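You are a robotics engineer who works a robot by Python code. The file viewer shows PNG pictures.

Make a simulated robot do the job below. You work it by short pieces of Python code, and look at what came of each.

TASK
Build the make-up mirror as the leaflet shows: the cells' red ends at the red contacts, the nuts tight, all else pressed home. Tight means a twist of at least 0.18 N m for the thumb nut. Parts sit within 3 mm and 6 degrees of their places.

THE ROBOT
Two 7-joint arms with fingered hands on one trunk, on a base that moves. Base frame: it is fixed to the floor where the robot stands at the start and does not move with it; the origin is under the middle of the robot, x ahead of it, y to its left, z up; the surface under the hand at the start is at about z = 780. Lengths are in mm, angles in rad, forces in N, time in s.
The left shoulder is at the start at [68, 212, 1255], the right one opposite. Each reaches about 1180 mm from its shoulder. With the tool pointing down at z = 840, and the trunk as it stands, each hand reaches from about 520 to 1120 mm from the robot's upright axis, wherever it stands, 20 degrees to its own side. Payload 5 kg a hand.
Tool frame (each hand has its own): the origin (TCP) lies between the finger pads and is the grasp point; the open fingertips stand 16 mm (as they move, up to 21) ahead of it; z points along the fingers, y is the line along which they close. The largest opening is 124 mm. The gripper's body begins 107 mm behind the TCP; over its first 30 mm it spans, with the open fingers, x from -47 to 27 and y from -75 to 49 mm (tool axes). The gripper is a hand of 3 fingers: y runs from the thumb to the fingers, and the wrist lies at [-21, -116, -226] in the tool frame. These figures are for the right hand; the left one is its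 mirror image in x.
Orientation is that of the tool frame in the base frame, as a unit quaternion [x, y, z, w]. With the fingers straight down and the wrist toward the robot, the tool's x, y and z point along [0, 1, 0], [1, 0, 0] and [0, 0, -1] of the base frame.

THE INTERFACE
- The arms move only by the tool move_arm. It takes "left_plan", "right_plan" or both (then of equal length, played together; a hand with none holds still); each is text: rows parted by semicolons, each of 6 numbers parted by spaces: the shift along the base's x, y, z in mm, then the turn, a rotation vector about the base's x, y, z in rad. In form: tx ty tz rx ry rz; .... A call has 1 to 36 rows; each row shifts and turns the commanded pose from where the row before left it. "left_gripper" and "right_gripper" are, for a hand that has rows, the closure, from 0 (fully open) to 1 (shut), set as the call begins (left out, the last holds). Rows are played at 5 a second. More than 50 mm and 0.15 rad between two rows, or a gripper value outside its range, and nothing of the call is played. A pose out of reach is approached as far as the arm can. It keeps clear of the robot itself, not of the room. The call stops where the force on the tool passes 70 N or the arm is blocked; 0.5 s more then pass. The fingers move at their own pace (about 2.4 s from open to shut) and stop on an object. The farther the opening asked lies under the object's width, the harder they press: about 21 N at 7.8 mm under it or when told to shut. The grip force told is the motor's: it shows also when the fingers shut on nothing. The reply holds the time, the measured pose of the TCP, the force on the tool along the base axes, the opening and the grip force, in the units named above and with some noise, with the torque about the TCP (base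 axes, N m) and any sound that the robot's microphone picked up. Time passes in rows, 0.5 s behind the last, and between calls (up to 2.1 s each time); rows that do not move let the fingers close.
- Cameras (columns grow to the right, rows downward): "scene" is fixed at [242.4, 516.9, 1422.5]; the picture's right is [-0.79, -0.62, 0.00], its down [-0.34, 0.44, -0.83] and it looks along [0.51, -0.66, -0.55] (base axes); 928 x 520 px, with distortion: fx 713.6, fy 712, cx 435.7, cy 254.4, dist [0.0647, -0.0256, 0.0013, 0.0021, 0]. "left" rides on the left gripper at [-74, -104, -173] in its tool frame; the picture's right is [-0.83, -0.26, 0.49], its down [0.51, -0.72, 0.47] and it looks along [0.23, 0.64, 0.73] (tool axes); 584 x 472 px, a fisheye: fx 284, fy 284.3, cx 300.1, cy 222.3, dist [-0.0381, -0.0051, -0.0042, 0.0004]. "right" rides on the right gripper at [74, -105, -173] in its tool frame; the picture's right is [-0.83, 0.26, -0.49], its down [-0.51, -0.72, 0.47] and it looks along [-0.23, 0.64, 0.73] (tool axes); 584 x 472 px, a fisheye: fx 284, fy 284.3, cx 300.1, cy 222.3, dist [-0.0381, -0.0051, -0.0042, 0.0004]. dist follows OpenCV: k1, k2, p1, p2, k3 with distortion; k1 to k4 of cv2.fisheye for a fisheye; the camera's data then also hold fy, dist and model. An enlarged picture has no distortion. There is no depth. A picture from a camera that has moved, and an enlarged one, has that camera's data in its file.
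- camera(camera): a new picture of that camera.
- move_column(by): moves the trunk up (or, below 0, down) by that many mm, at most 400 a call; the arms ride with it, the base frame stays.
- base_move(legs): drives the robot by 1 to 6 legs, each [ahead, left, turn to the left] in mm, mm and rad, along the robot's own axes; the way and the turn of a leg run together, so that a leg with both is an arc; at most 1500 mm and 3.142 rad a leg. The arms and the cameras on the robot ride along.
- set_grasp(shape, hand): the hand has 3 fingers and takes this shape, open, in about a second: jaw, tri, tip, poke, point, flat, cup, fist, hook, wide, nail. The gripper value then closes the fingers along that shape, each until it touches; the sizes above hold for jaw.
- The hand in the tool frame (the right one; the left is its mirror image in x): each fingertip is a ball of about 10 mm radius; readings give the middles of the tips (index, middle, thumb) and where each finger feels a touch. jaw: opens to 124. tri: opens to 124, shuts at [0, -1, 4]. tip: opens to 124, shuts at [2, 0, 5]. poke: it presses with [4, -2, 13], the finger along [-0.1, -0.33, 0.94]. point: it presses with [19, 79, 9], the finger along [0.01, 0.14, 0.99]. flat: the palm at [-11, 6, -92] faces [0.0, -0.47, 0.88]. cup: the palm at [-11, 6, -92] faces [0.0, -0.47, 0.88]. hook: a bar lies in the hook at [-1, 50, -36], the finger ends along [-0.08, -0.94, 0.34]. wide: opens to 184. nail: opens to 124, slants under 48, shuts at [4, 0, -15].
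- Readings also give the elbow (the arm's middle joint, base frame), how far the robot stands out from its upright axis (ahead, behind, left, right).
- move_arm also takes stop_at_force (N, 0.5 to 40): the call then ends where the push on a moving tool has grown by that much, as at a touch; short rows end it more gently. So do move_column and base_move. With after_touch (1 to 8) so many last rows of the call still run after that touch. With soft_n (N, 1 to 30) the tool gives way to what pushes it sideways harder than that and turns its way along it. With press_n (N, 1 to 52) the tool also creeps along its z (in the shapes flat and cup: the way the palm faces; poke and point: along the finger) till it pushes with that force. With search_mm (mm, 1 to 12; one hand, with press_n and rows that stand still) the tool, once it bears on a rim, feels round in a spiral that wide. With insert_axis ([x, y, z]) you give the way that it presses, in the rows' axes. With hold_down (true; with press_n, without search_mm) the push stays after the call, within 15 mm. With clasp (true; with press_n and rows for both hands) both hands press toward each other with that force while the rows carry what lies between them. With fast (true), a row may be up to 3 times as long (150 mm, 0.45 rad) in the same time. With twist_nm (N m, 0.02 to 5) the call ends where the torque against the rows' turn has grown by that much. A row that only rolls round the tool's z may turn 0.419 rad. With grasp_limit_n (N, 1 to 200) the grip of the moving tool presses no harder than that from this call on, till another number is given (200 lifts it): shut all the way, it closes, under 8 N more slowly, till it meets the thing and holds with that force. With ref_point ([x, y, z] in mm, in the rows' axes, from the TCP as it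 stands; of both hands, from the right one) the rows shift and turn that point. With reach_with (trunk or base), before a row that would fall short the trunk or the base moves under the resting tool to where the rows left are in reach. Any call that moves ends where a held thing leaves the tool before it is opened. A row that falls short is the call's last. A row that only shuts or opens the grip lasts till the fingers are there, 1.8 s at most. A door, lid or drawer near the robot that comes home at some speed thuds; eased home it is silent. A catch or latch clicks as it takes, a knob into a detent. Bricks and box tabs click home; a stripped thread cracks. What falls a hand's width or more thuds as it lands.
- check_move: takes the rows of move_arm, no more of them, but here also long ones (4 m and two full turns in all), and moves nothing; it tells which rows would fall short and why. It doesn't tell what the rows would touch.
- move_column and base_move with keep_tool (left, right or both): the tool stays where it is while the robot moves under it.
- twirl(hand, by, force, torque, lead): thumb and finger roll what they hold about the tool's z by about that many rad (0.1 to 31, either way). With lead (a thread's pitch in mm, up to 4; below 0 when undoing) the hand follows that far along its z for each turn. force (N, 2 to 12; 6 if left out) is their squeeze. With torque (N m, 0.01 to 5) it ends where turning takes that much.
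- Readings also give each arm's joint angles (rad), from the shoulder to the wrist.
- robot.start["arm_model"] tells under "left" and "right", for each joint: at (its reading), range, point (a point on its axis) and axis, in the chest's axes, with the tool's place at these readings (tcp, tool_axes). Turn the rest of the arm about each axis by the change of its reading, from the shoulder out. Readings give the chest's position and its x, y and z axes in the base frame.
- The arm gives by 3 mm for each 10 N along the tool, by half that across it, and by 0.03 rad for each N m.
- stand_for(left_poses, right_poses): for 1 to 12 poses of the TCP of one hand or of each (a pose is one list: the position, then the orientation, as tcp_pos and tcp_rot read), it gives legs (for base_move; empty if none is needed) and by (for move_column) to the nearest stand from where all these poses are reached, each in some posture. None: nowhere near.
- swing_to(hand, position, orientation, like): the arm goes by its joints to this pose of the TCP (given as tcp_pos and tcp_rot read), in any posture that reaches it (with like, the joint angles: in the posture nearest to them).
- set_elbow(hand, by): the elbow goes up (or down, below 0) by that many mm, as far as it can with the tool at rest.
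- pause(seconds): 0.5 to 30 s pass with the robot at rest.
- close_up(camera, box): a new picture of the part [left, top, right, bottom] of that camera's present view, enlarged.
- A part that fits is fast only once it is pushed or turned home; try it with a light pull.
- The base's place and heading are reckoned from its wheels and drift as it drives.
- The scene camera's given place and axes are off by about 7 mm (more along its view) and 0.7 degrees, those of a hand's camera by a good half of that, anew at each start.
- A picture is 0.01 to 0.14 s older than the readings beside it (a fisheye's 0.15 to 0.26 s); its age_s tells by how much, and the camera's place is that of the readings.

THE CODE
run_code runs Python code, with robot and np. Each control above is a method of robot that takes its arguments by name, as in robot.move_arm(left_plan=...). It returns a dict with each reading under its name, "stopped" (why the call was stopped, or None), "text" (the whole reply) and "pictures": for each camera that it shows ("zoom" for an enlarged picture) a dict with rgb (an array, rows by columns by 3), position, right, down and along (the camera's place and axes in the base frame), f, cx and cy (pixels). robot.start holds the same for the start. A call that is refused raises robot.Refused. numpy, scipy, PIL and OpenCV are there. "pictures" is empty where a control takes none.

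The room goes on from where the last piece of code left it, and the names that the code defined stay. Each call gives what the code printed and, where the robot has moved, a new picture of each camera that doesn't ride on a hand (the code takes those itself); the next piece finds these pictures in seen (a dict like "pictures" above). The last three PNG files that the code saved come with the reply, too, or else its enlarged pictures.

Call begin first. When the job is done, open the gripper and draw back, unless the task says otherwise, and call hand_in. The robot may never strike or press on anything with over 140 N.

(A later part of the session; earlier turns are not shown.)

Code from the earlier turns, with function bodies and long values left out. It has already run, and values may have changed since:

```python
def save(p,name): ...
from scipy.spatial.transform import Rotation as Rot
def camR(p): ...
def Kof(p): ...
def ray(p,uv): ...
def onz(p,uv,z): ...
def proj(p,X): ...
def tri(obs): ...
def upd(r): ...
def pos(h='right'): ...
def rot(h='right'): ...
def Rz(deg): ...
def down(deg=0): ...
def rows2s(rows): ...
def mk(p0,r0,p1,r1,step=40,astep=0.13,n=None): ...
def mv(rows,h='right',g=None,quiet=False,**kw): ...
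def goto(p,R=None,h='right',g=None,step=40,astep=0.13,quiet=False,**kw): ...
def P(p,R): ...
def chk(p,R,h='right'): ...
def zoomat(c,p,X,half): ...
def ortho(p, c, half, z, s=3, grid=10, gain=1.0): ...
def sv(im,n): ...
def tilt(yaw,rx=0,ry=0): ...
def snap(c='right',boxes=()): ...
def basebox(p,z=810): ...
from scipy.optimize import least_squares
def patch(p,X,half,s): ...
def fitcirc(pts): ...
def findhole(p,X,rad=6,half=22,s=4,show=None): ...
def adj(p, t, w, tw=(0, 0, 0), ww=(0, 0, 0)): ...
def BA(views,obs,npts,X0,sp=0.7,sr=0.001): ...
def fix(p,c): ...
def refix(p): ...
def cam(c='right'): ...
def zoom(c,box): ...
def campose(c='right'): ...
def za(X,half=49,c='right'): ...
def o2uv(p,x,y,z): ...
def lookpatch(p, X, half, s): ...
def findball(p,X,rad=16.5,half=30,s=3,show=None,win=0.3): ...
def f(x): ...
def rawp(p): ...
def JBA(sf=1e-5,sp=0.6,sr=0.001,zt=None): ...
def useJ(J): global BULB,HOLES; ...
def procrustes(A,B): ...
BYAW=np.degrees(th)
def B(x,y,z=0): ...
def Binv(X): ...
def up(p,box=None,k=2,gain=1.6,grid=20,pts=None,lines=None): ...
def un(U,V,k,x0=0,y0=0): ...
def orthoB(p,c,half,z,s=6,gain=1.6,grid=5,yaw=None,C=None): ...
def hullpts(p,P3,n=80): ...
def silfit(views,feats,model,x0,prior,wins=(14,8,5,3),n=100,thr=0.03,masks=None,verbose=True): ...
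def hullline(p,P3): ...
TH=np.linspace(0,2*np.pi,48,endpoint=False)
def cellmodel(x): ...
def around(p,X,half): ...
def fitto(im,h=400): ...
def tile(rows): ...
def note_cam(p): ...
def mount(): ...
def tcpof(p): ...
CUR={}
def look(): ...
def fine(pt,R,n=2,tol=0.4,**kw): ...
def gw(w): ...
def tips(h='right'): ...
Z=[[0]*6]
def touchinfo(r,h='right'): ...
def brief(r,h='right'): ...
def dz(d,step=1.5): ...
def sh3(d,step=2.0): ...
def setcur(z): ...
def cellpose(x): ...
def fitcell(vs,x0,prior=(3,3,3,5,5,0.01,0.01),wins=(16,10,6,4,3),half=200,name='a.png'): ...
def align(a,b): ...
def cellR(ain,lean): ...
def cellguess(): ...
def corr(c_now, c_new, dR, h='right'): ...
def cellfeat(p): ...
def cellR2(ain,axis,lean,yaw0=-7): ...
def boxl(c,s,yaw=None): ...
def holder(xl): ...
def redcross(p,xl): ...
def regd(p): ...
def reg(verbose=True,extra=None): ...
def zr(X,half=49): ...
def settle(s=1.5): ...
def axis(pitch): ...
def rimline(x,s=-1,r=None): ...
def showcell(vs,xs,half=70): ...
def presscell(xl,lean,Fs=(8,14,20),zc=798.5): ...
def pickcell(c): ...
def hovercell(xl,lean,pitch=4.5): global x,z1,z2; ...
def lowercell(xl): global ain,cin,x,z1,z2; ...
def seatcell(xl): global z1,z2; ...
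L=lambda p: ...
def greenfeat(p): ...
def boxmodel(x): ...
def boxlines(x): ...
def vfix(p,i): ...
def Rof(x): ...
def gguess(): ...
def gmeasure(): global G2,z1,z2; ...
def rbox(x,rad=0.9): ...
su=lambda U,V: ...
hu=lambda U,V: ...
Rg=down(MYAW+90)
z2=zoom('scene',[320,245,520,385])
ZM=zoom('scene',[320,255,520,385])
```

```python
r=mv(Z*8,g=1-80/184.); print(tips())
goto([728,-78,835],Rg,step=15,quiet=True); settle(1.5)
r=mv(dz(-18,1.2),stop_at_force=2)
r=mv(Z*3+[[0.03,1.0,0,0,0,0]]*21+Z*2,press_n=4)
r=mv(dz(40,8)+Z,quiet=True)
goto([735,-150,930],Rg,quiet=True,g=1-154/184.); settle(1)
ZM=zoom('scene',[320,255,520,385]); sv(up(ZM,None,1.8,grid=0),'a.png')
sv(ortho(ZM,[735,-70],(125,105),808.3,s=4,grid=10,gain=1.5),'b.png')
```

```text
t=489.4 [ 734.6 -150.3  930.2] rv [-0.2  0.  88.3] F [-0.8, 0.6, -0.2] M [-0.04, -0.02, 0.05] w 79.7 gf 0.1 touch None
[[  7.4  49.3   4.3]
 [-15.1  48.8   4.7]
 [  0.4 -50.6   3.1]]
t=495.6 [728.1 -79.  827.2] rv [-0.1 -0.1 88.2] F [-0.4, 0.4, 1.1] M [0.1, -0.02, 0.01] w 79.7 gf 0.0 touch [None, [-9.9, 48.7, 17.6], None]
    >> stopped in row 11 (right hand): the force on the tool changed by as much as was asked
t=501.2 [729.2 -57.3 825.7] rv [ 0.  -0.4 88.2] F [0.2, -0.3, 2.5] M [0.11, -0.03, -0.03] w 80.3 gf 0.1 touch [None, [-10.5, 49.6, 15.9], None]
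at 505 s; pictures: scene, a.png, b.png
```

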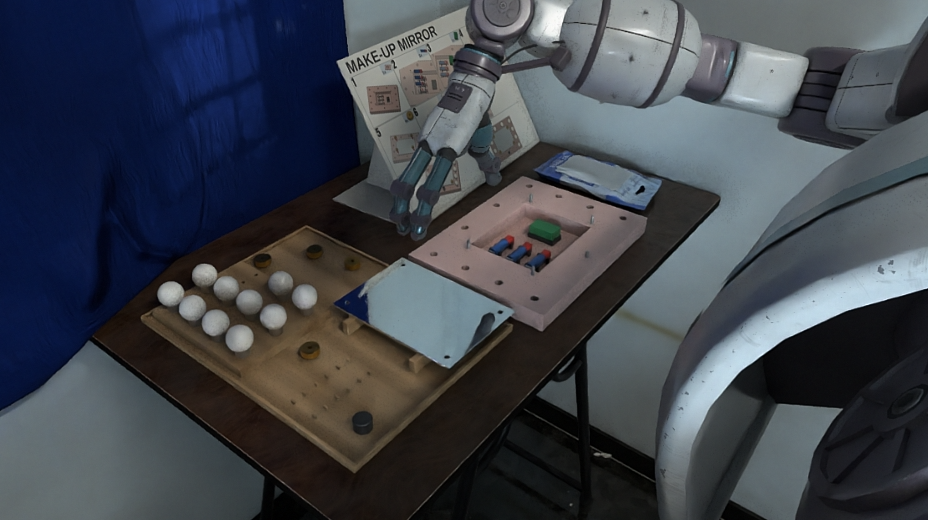

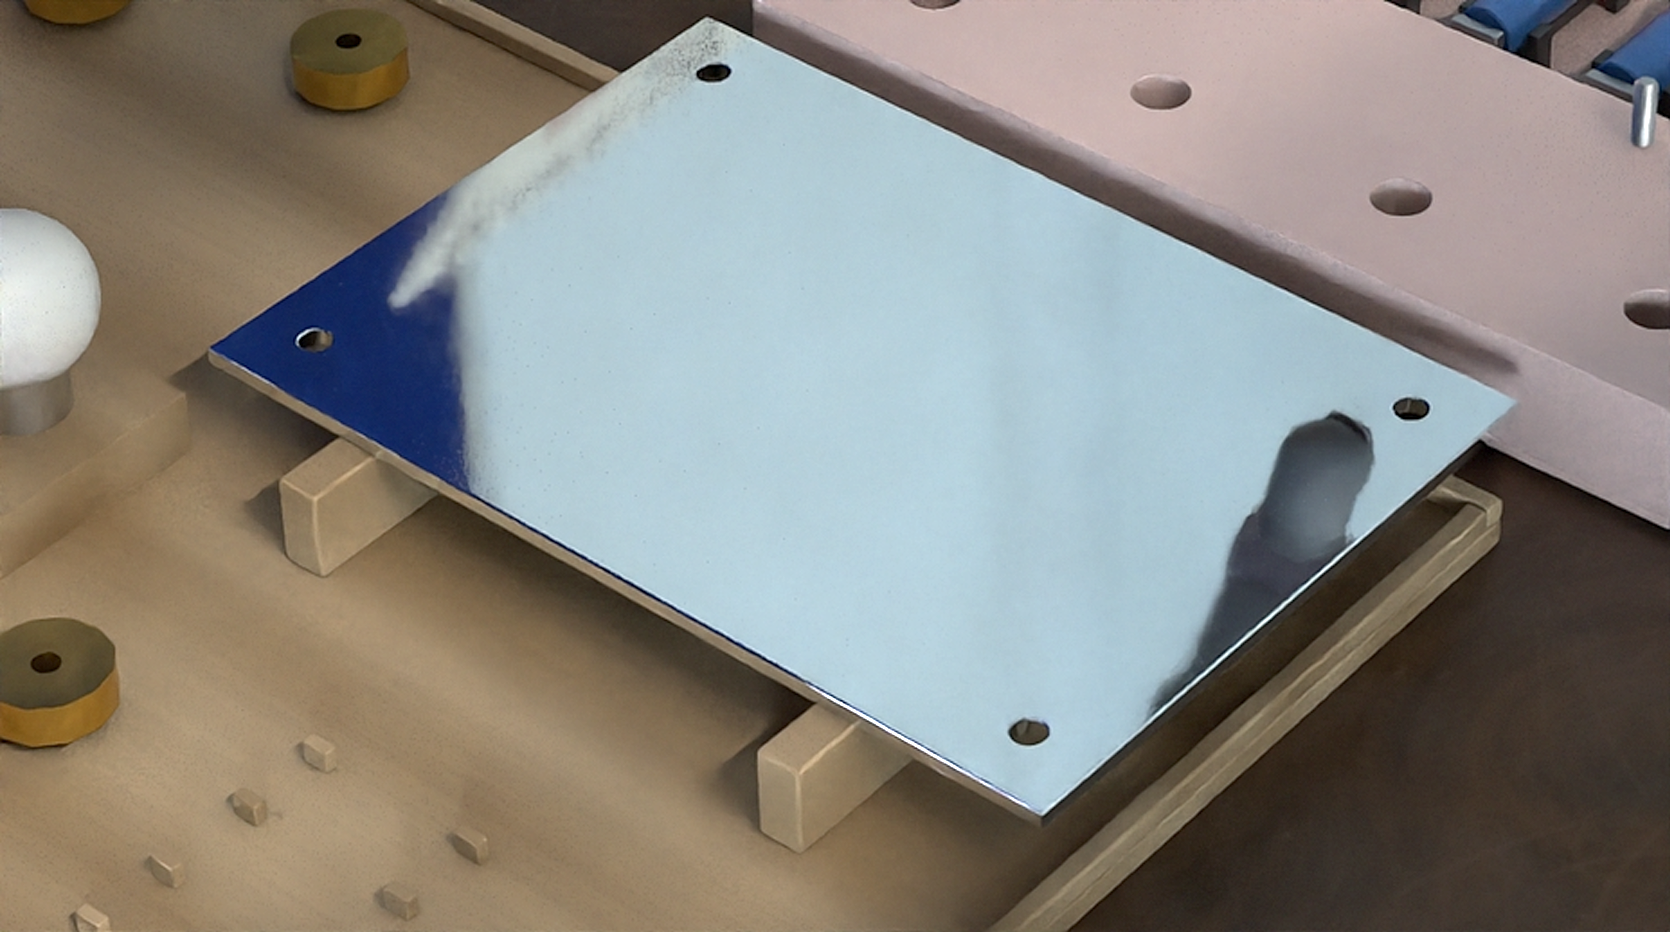

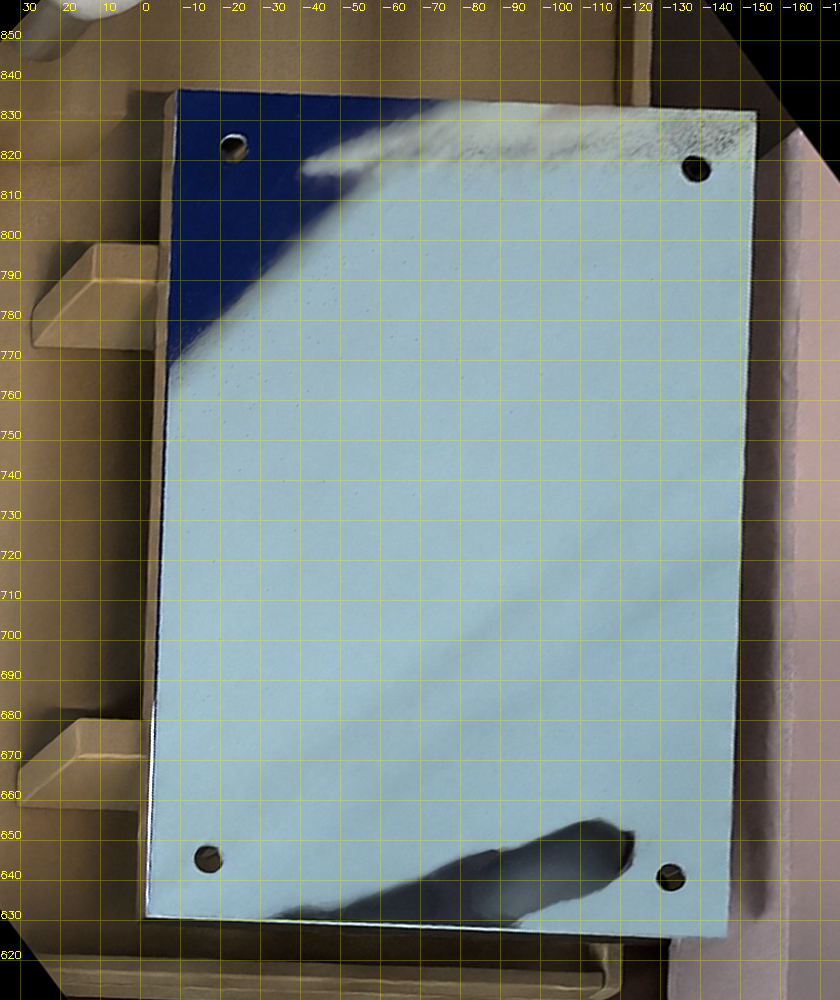

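```python
r=mv(Z*6,g=0.0); print(tips())
goto([731,20,870],Rg,quiet=True); goto([731,20,812],Rg,step=12,quiet=True); settle(1.5)
r=mv(dz(-22,1.2),stop_at_force=2)
r=mv(Z*4,press_n=4)
r=mv([[0.03,1.0,0,0,0,0]]*10+Z*2,press_n=4)
ZM=zoom('scene',[320,255,520,385]); sv(up(ZM,None,1.5,grid=0),'a.png')
```

```text
t=507.0 [ 733.1 -152.6  934.3] rv [ 0.4  0.  88.2] F [-0.1, 0.4, 1.0] M [0.01, 0.02, -0.04] w 184.0 gf 0.1 touch None
[[   8.9  101.1  -18.9]
 [ -16.   101.6  -18. ]
 [   0.3 -103.1  -19.3]]
t=516.0 [731.1  21.2 799. ] rv [-0.3  0.1 88.2] F [-0.4, -0.4, 0.9] M [-0.15, -0.04, -0.01] w 184.0 gf 0.1 touch [None, None, [-0.2, -102.6, -9.2]]
    >> stopped in row 14 (right hand): the force on the tool changed by as much as was asked
t=517.0 [731.1  20.9 797.7] rv [-0.4  0.3 88.3] F [-0.5, 0.7, 3.0] M [-0.32, -0.02, -0.04] w 184.0 gf 0.1 touch [None, None, [0.3, -102.4, -11.0]]
t=519.5 [731.2  28.4 798. ] rv [-0.6  0.4 88.1] F [0.7, -2.5, 4.3] M [-0.43, 0.0, 0.05] w 184.0 gf 0.0 touch [None, None, [-0.2, -102.6, -10.8]]
at 520 s; pictures: scene, a.png
```

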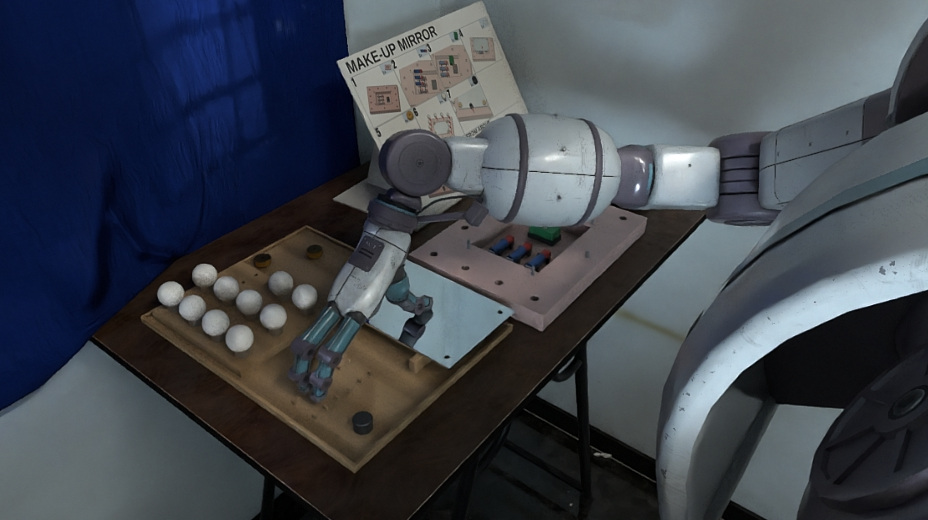

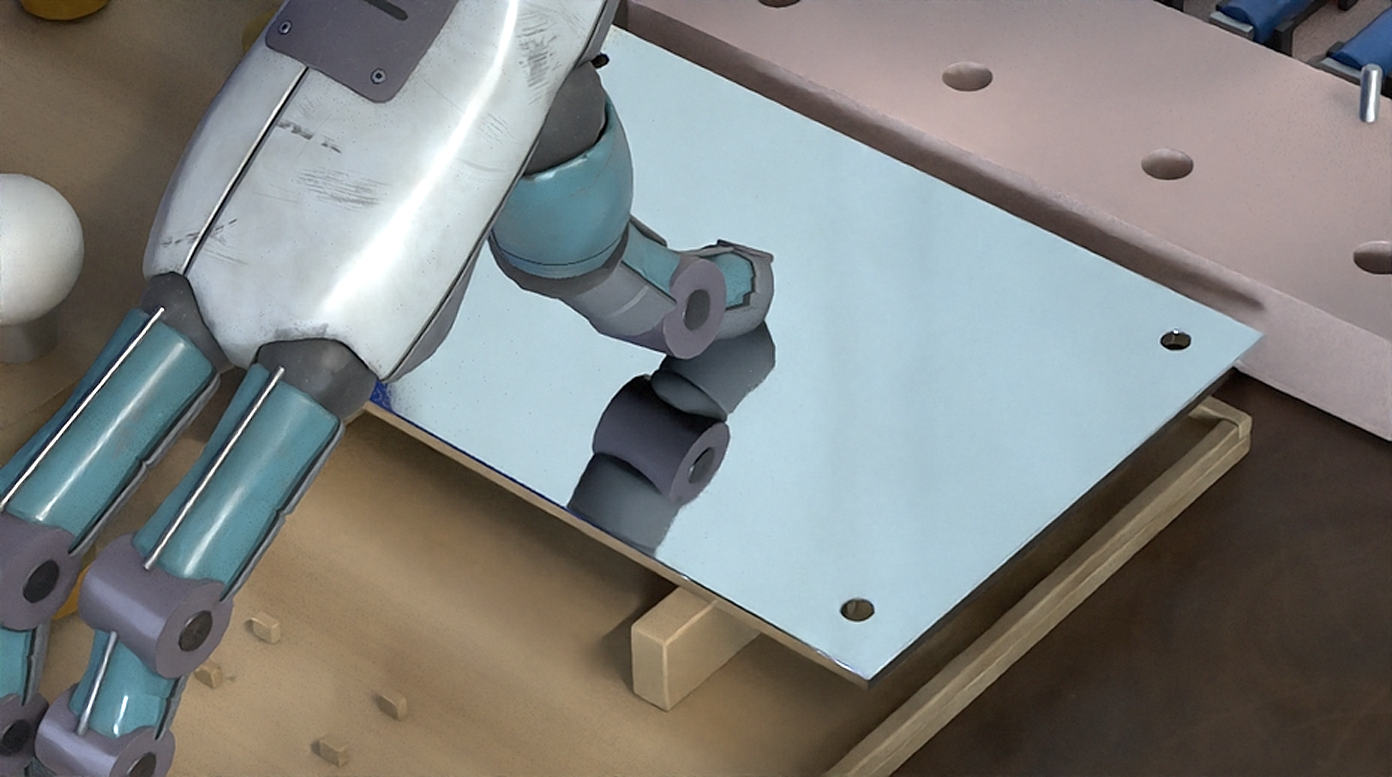

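```python
r=mv(Z*5,press_n=10)
for i in range(3): r=mv([[0.03,1.0,0,0,0,0]]*5,press_n=10)
ZM=zoom('scene',[320,255,520,385]); sv(up(ZM,None,1.8,grid=0),'a.png')
```

```text
t=521.0 [731.3  27.3 795.7] rv [-1.4  0.9 88.2] F [-0.5, -2.4, 8.2] M [-0.86, 0.03, -0.03] w 184.0 gf 0.0 touch [None, None, [-0.1, -104.3, -12.0]]
t=522.5 [732.1  31.4 795. ] rv [-1.5  1.2 88.2] F [-1.0, -5.4, 10.4] M [-1.03, 0.02, -0.1] w 184.0 gf 0.0 touch [None, None, [-0.4, -104.3, -12.2]]
t=524.0 [731.9  37.  794.7] rv [-1.5  1.2 88.2] F [0.2, -4.4, 10.3] M [-0.94, 0.03, 0.04] w 184.0 gf 0.1 touch [None, None, [0.6, -103.3, -11.6]]
t=525.2 [732.2  43.1 795. ] rv [-1.5  1.2 88.2] F [-0.6, -5.0, 10.7] M [-1.07, 0.03, -0.04] w 184.0 gf 0.1 touch [None, None, [-0.2, -103.0, -12.0]]
at 525 s; pictures: scene, a.png
```

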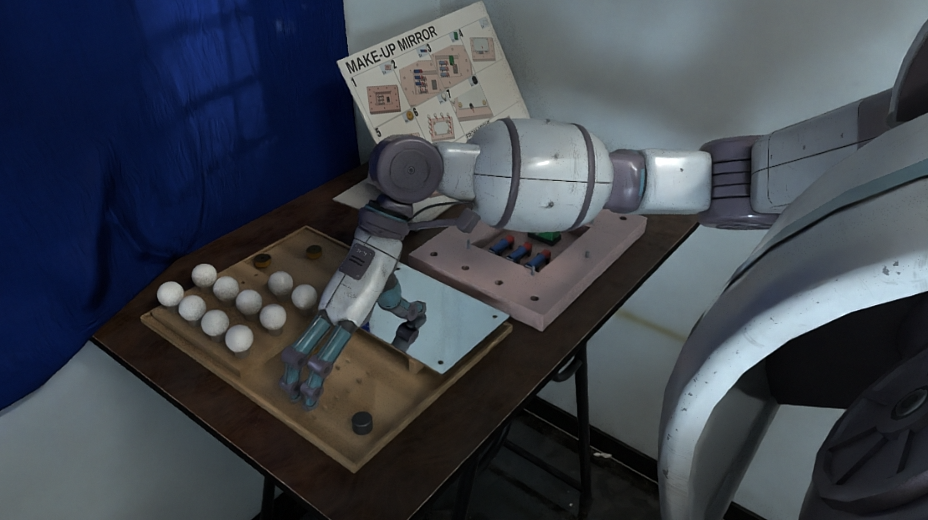

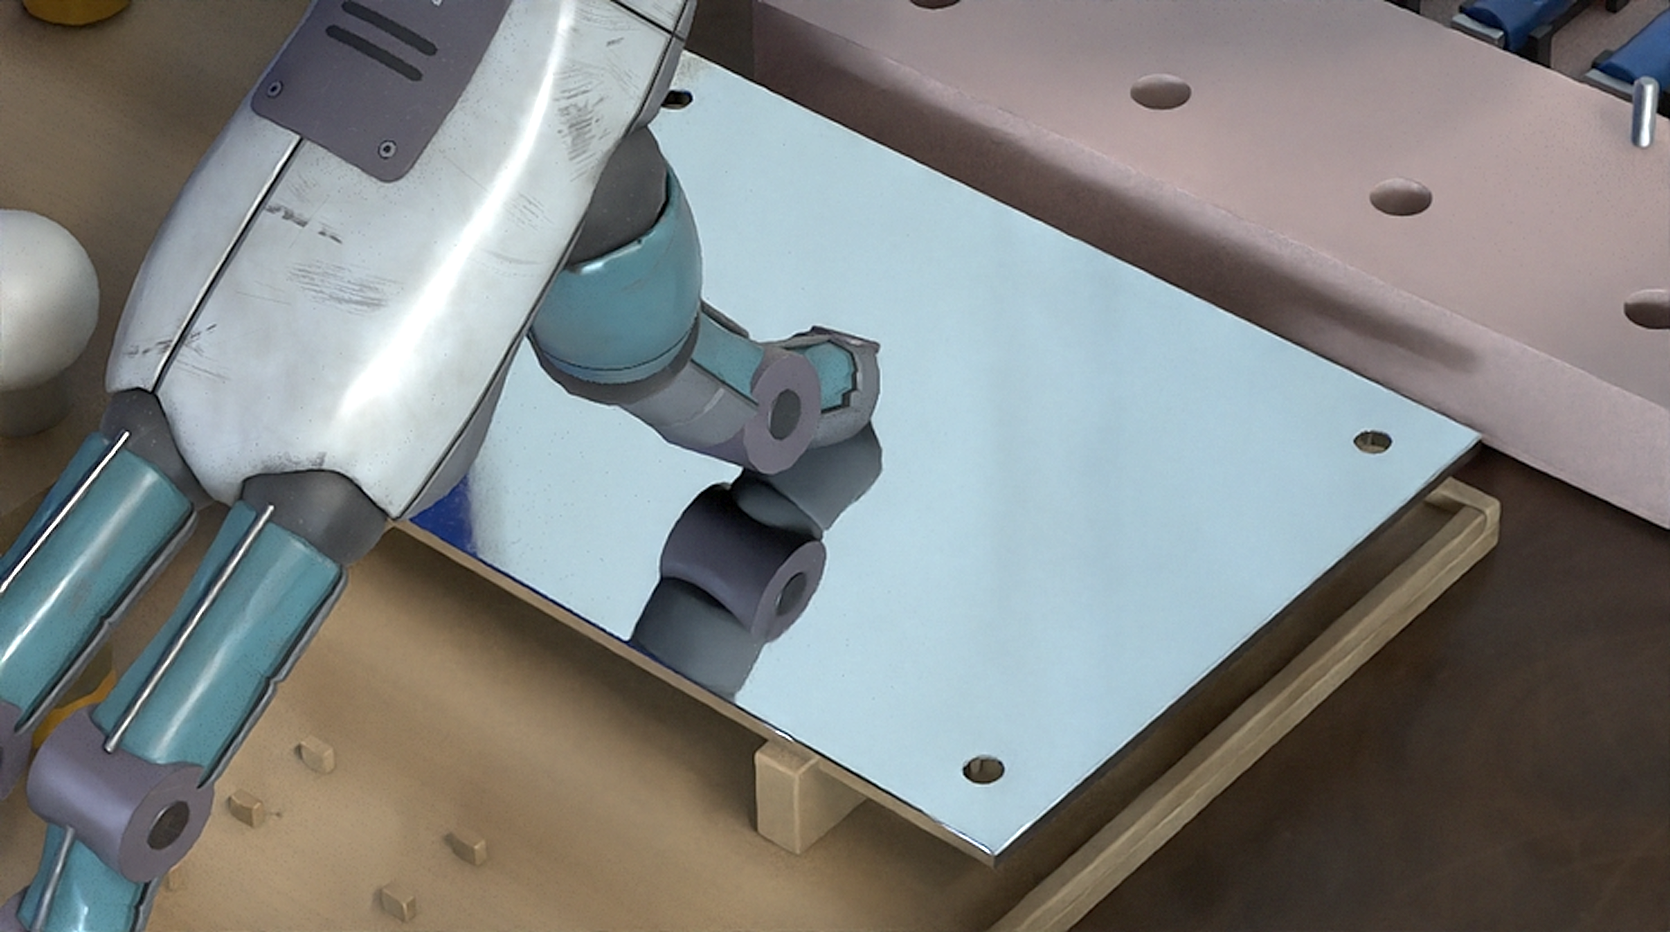

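```python
r=mv([[0.03,1.0,0,0,0,0]]*9,press_n=10)
r=mv([[0,-0.5,2,0,0,0]]*6+dz(50,10)+Z,quiet=True)
goto([735,-150,930],Rg,quiet=True,g=1-154/184.); settle(1)
ZM=zoom('scene',[320,255,520,385]); sv(up(ZM,None,1.8,grid=0),'a.png')
sv(ortho(ZM,[735,-60],(125,105),808.3,s=4,grid=10,gain=1.5),'b.png')
```

```text
t=527.4 [732.5  51.1 795.8] rv [-1.4  0.9 88.2] F [-0.8, -4.0, 9.2] M [-0.89, 0.01, 0.01] w 183.7 gf 0.0 touch [None, None, [-0.1, -102.9, -9.6]]
at 533 s; pictures: scene, a.png, b.png
```

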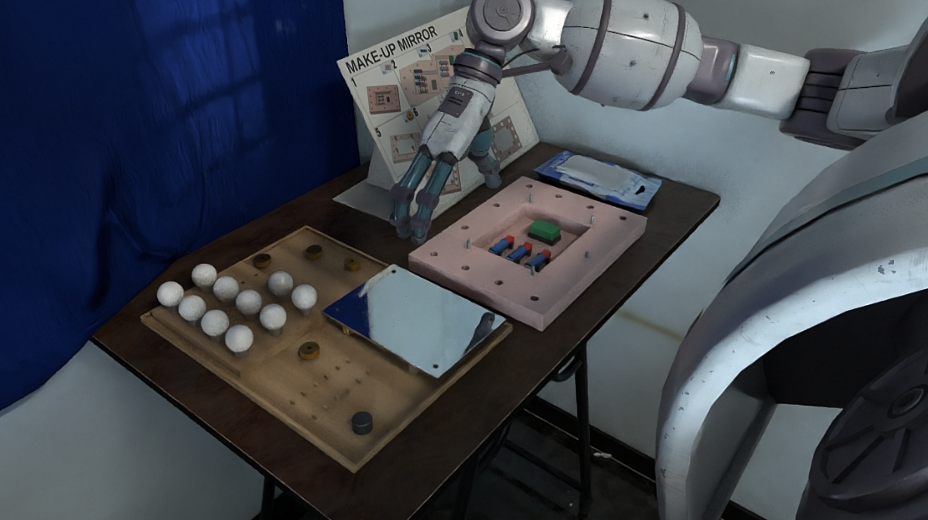

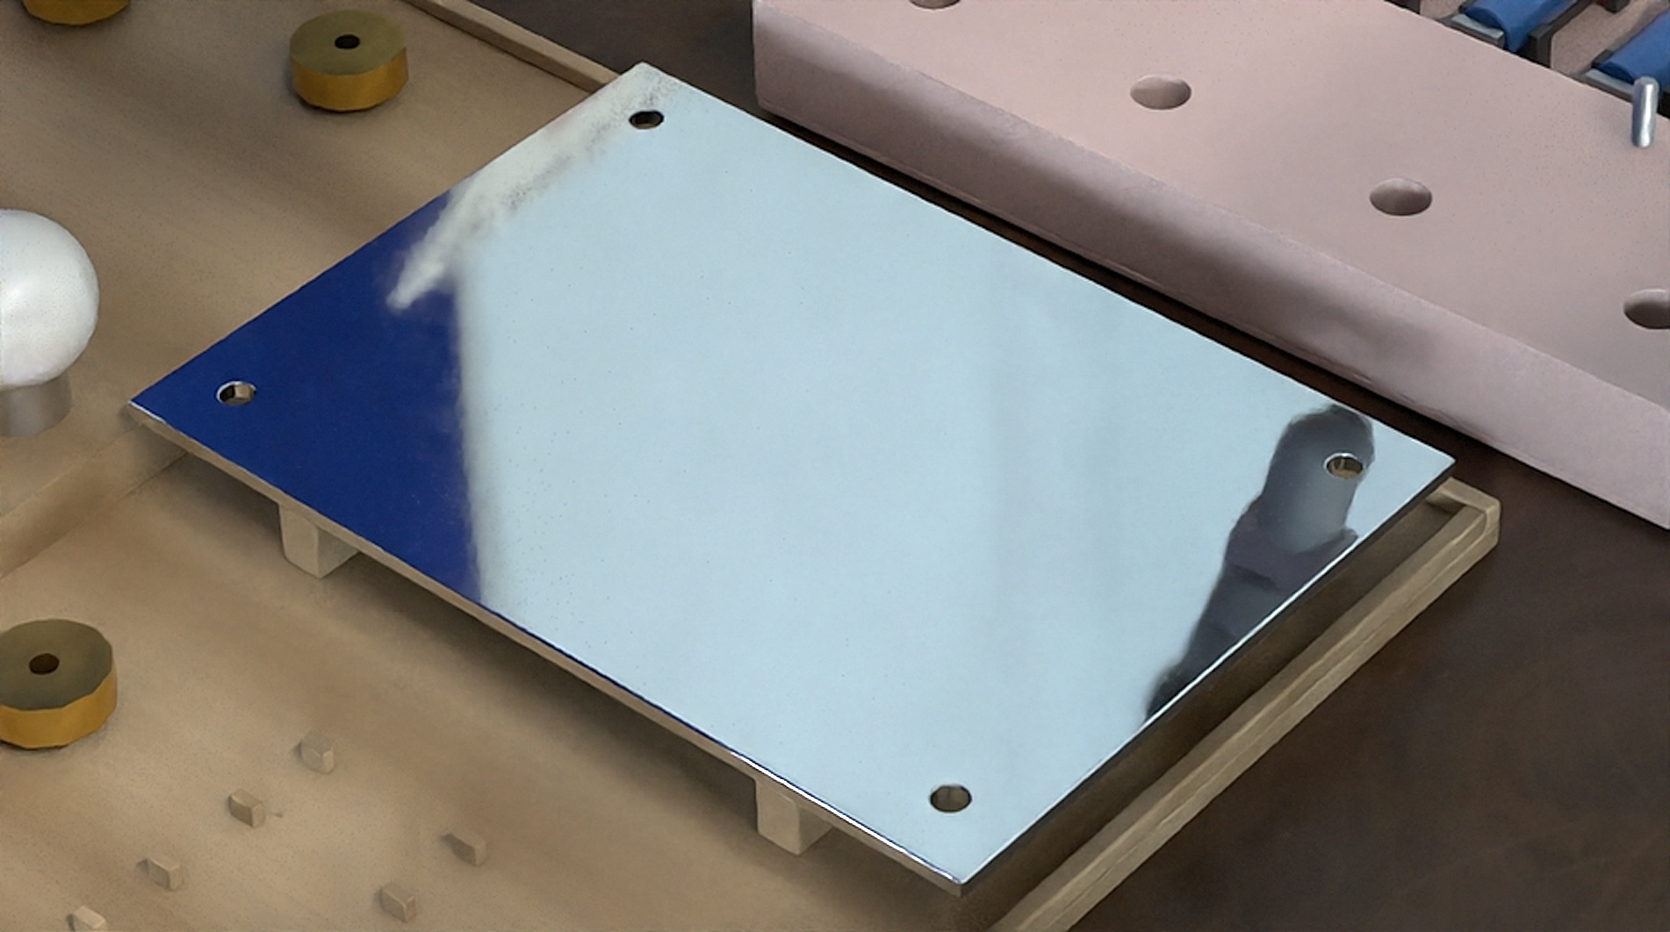

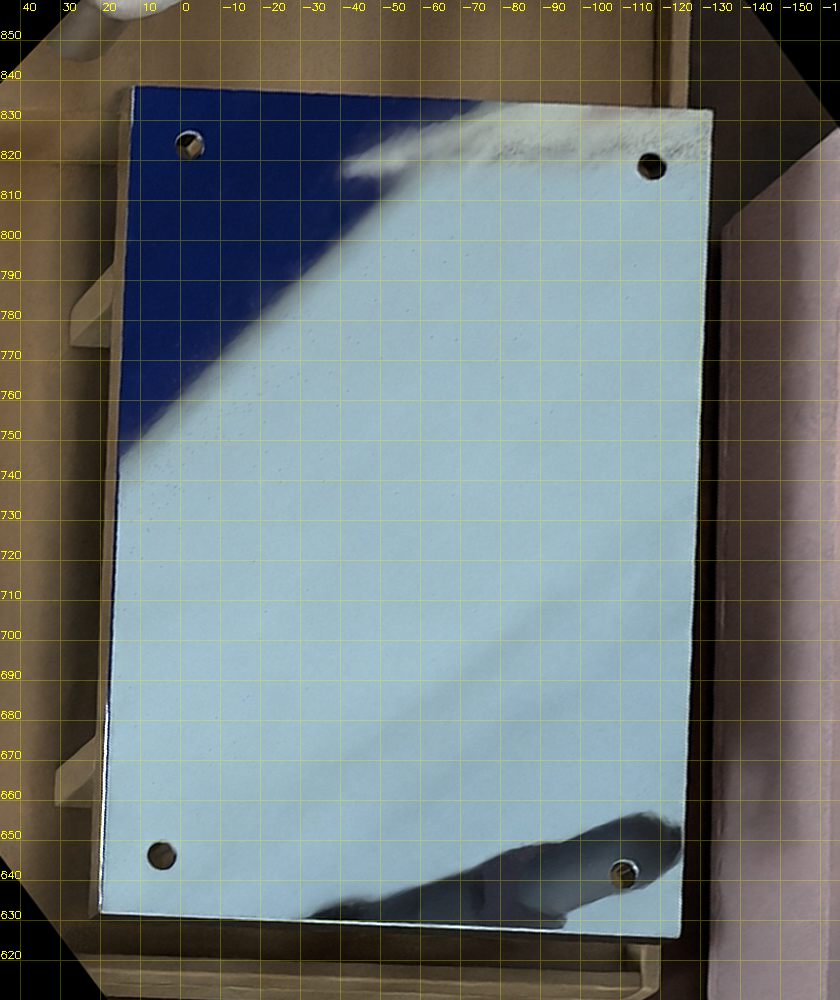

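```python
mh_s=[un(*q,1.8) for q in [(236,394),(646,120),(1344,466),(950,798)]]
MH=onz(ZM,np.array(mh_s),808.3); MC=MH.mean(0)
e=(MH[0]-MH[3]+MH[1]-MH[2])/2; MYAW=np.degrees(np.arctan2(e[1],e[0])); print(MC,MYAW)
Rg=tilt(MYAW+90,0.6,0)
Pg=np.r_[MC[:2],804.8]-Rg.apply([-8,-0.7,0])*[1,1,0]; print(Pg)
goto(Pg+[0,0,80],Rg,quiet=True); goto(Pg+[0,0,28],Rg,step=15,quiet=True); settle(2.5); p=reg(); d=Pg-CUR['p']; print(d,tips())
mv(sh3([d[0],d[1],-6],2)+Z*3,quiet=True)
r=mv(dz(d[2]+6,1.5)+Z*4,stop_at_force=3)
r=mv(Z*10,g=0.4,grasp_limit_n=12); print(tips())
r=mv(dz(2,1)+Z*3); print(tips())
r=mv(dz(3,1)+Z*10); print(tips())
```

```text
[732.32 -56.45 808.3 ] -2.1922263864655465
[724.36 -55.45 804.8 ]
  reg [0, 1, 2, 3] [-0.28  0.33 -0.33] [-0.    0.    0.01] rms 0.07
[  1.04   0.58 -27.53] [[  9.1  85.9  -6.1]
 [-15.5  87.1  -4.9]
 [  0.1 -86.8  -7.4]]
t=543.0 [726.8 -57.1 804.8] rv [ 0.8 -0.4 87.6] F [0.1, 1.1, -1.0] M [0.01, -0.01, -0.03] w 154.8 gf 0.1 touch None
t=545.8 [726.8 -57.2 805.1] rv [ 1.2 -0.6 87.7] F [0.1, -1.2, 0.8] M [0.28, -0.03, 0.04] w 142.9 gf 12.2 touch [[9.3, 73.2, -3.4], [-15.7, 72.9, -1.2], [0.3, -73.2, -5.3]]
[[ 10.   81.   -1.5]
 [-16.1  80.8   0.1]
 [  0.1 -80.6  -2.4]]
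t=546.9 [726.  -56.1 807.1] rv [ 1.  -0.6 87.6] F [-0.1, -1.3, -1.8] M [0.07, 0.0, 0.01] w 142.8 gf 11.8 touch [[9.2, 73.7, -1.9], [-16.3, 72.6, -0.9], [1.2, -72.6, -5.0]]
[[ 10.   81.   -1.5]
 [-16.1  80.8   0.1]
 [  1.  -80.4  -2.8]]
t=549.6 [726.4 -55.4 809.1] rv [ 0.9 -0.5 87.6] F [0.4, 0.8, -1.9] M [-0.01, 0.0, 0.0] w 141.8 gf 12.0 touch [[9.0, 73.0, -2.8], [-15.4, 73.3, -1.5], [0.0, -72.8, -5.5]]
[[  9.5  80.1  -1.3]
 [-15.2  80.7   0. ]
 [  0.2 -80.6  -3. ]]
at 550 s; pictures: scene
```

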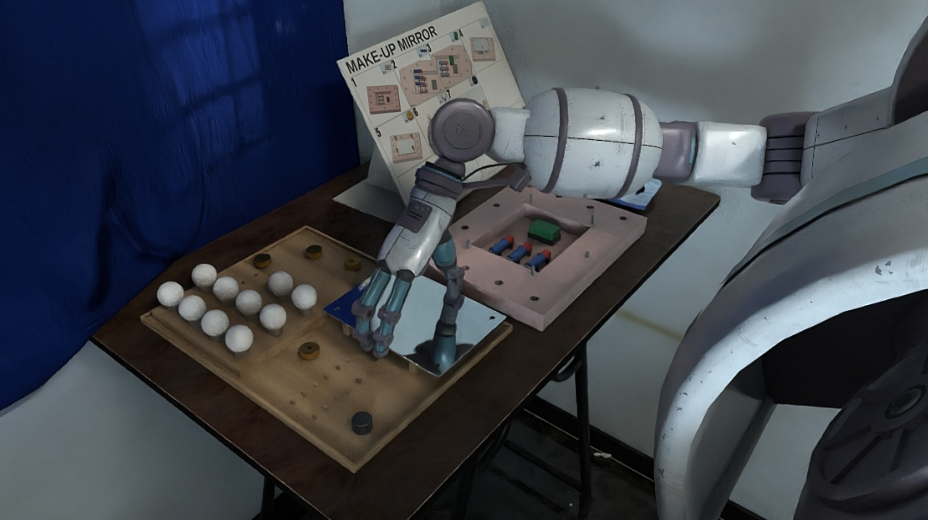

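```python
Rg0=rot(); min_=Rg.inv().apply([MC[0]-Pg[0],MC[1]-Pg[1],3.5]); print(min_)
r=mv(dz(42,4)+Z); 
Rt=Rz(BYAW-90-MYAW)*Rg0
Pt=B(0,0,838)-Rt.apply(min_)
r=goto([Pt[0],Pt[1],851],Rt,step=10,astep=0.05); r=mv(Z*5)
r=mv(dz(-14,2)+Z*3,stop_at_force=2); settle(1.5)
p=reg(); ZM=zoom('scene',[445,170,625,300]); sv(up(ZM,None,1.8,grid=0),'a.png'); sv(up(p,None,2,grid=0),'b.png')
```

```text
[-8.   -0.66 -3.51]
t=552.3 [727.6 -57.5 851.8] rv [ 0.8 -0.3 87.6] F [-0.5, 1.1, -2.9] M [0.01, 0.02, -0.03] w 141.9 gf 11.8 touch [[8.8, 73.4, -1.6], [-16.5, 73.0, 0.1], [0.8, -72.8, -4.5]]
t=559.1 [ 703.6 -312.   851.1] rv [ 0.2 -1.  -1. ] F [0.0, -0.2, -3.3] M [0.06, -0.03, 0.04] w 141.8 gf 12.3 touch [[8.7, 73.9, -1.9], [-15.3, 73.2, -0.5], [0.0, -71.7, -3.6]]
t=560.2 [ 703.7 -311.7  851.2] rv [ 0.1 -0.9 -1. ] F [0.3, 0.3, -3.0] M [0.02, 0.03, -0.01] w 141.8 gf 12.7 touch [[9.5, 74.1, -3.0], [-15.2, 72.5, -1.3], [0.3, -71.7, -4.8]]
t=562.4 [ 705.  -311.5  837.3] rv [ 0.2 -1.  -1. ] F [0.4, -0.2, -3.0] M [0.05, 0.02, 0.0] w 141.8 gf 12.3 touch [[8.9, 73.6, -2.3], [-15.2, 73.0, -0.5], [-0.1, -72.4, -4.4]]
  reg [0, 1, 2, 3, 9] [-0.17  0.87 -0.43] [ 0.02 -0.03  0.01] rms 0.16
at 564 s; pictures: scene, a.png, b.png
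```

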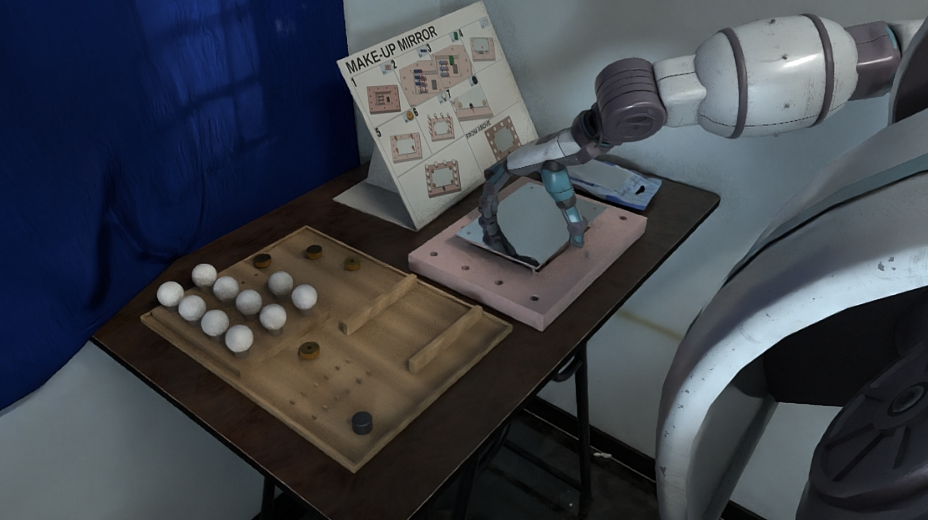

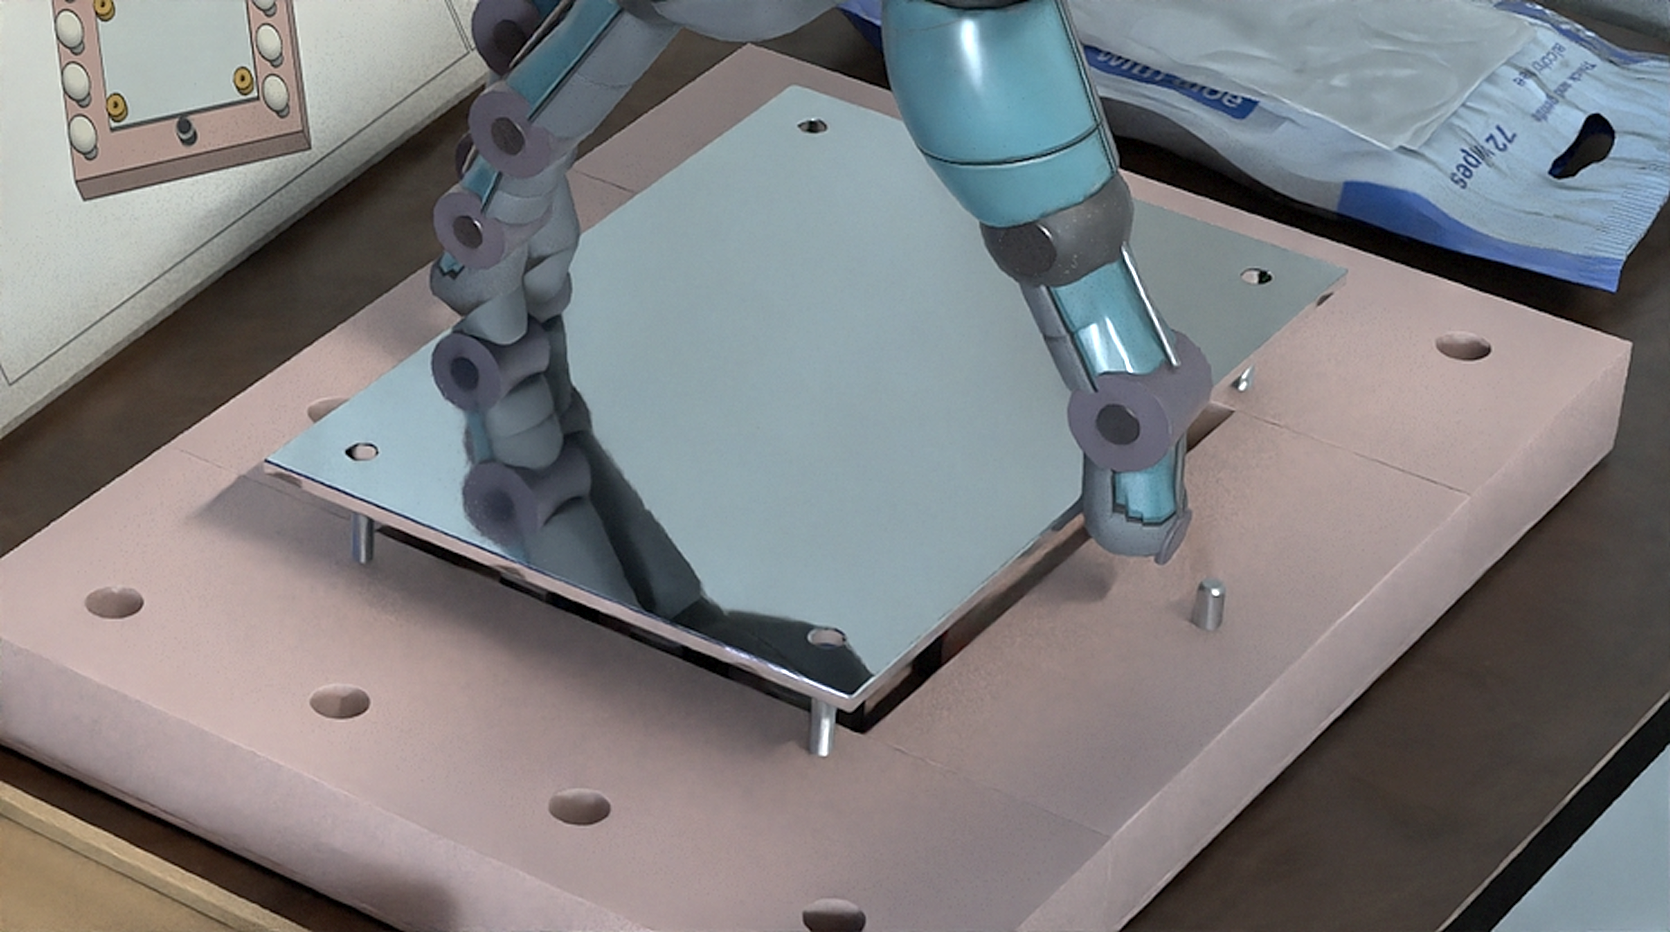

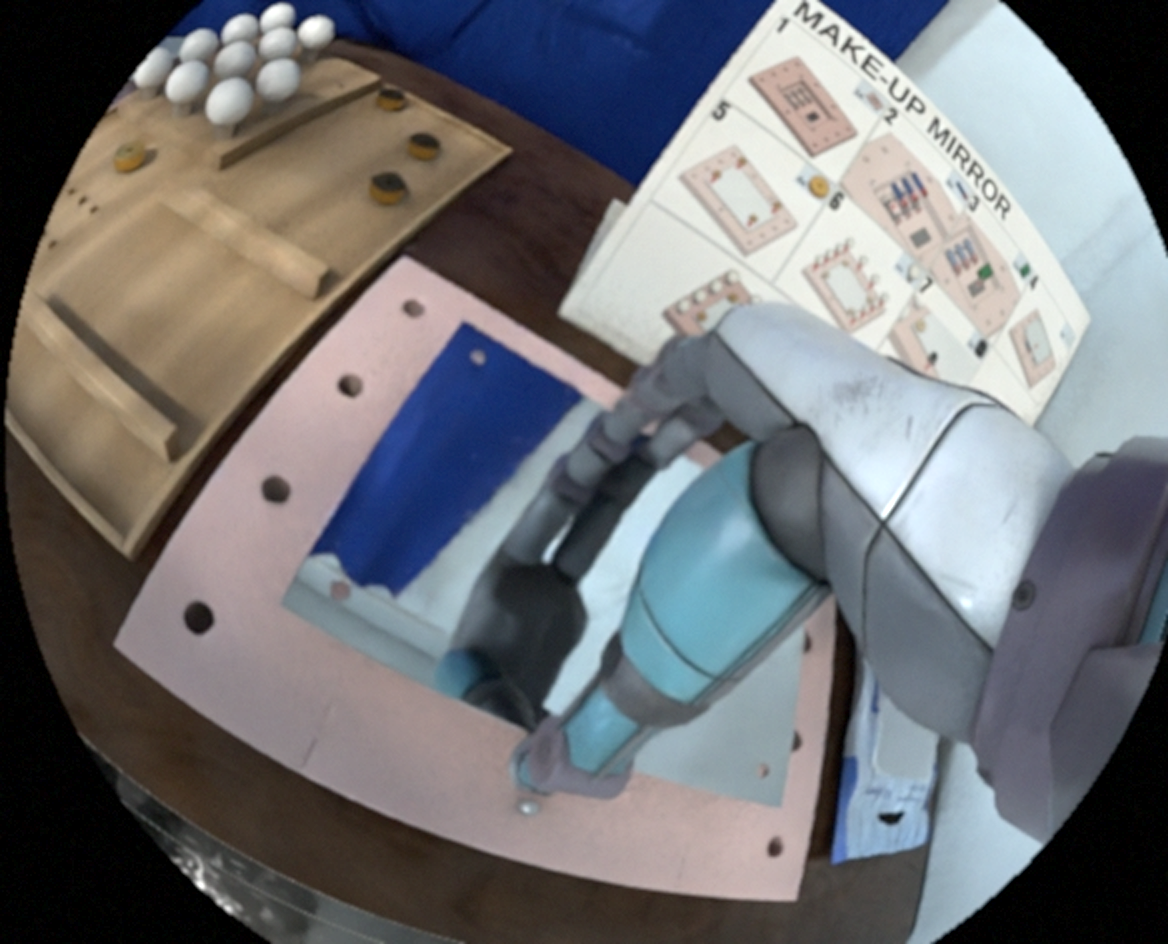

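```python
for q in [(362.5,557.5),(821,750),(1208,622)]: print(Binv(onz(ZM,un(*q,1.8),809.9)))
ML=np.array([[57.9,88.7,0],[57.9,-88.7,0],[-57.9,-88.7,0],[-57.9,88.7,0]])
def mpose(obs,x0):
    def f(x):
        X=(Rot.from_rotvec(np.radians([x[4],x[5],0]))*Rz(x[3]+BYAW)).apply(ML)+B(*x[:3])
        return np.concatenate([(proj(p,X[j])-uv)/s for p,j,uv,s in obs])
    o=least_squares(f,x0); print('pose',o.x,'res',o.fun.round(1),'sd',np.sqrt(np.diag(np.linalg.inv(o.jac.T@o.jac)))); return o.x
obs=[(ZM,j,un(*q,1.8),0.5) for j,q in enumerate([(362,451.5),(812,126),(1256,276),(827,636.5)])]
hz=[zr(B(*ML[j][:2],843),30) for j in (0,3,2)]
sv(tile([[up(q,None,1,grid=50) for q in hz]]),'a.png')
obs0=obs+[(p,j,un(*q,2),0.4) for j,q in [(0,(478,357)),(3,(339,591)),(2,(763,770))]]
xm=mpose(obs0,[0,0,843,0,0,0])
```

```text
[ 58.04  88.26 809.9 ]
[-57.65  87.89 809.9 ]
[-97.53  -0.93 809.9 ]
pose [ -1.42   2.85 840.02  -0.03  -0.04   0.66] res [-0.8  0.1  0.   0.4  0.4 -0.   1.3  0.8  0.1 -1.   0.8 -1.3  0.6  0.5] sd [0.14 0.19 0.17 0.06 0.07 0.11]
at 564 s; pictures: a.png
```

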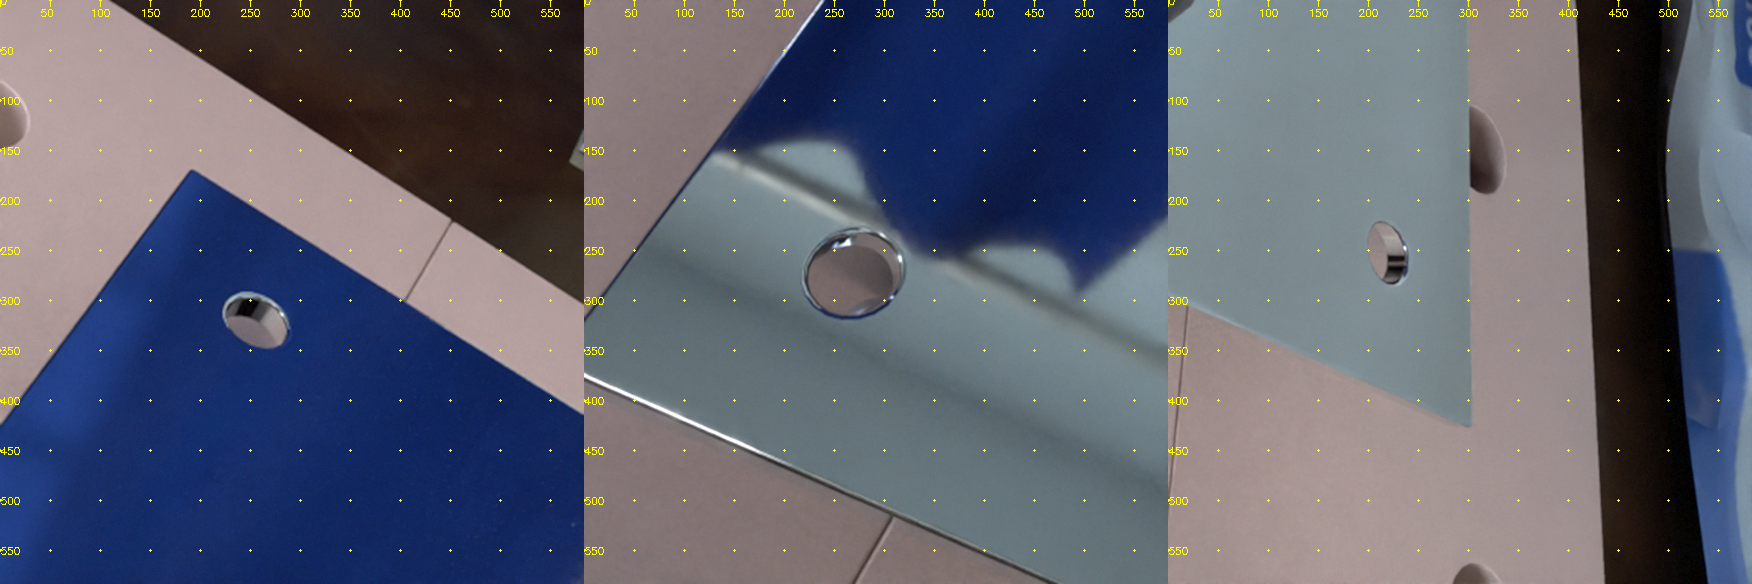

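```python
xm=mpose(obs+[(hz[0],0,(256.5,320.5),1.5),(hz[1],3,(854.5-584,273),1.5),(hz[2],2,(1388-1168,253.5),1.5)],xm)
r=mv(sh3(B(0.1,-0.2,xm[2]-4)-B(*xm[:3]),1.5)+Z*3,quiet=True)
r=mv(dz(829.2-(xm[2]-4),1.0)+Z*4,stop_at_force=2)
p=reg(); ZM=zoom('scene',[445,170,625,300])
STUD=np.array([B(sx*57.9+0.1,sy*88.5-0.2,824) for sx,sy in ((1,1),(1,-1),(-1,-1),(-1,1))])
def circ(c,r): return np.array(c)+np.c_[r*np.cos(np.r_[TH,0]),r*np.sin(np.r_[TH,0]),np.zeros(49)]
hz=[zr(B(*ML[j][:2],829),30) for j in (0,3)]
L=[circ([*s[:2],829.2],3.6) for s in STUD]
sv(tile([[up(q,None,1,grid=0,lines=L) for q in hz],[fitto(up(ZM,around(ZM,s,40),4,grid=0,lines=L),292) for s in STUD]]),'a.png')
```

```text
pose [ -1.29   2.38 839.78  -0.08  -0.1    0.73] res [-0.1  0.3  1.1  0.2  1.1 -0.6  1.4  0.6  0.2 -0.4  0.  -0.7 -0.7 -1.6] sd [0.08 0.09 0.12 0.04 0.07 0.1 ]
t=567.8 [ 706.4 -314.5  826.7] rv [ 0.1 -1.1 -1.1] F [-0.5, -1.0, -3.2] M [0.02, 0.0, 0.01] w 141.8 gf 12.1 touch [[9.1, 74.2, -0.8], [-14.7, 74.6, -0.8], [0.3, -72.8, -3.5]]
  reg [0, 1, 2, 3, 8, 9] [-1.17 -1.1   0.5 ] [-0.02 -0.01  0.03] rms 0.15
at 568 s; pictures: scene, a.png
```

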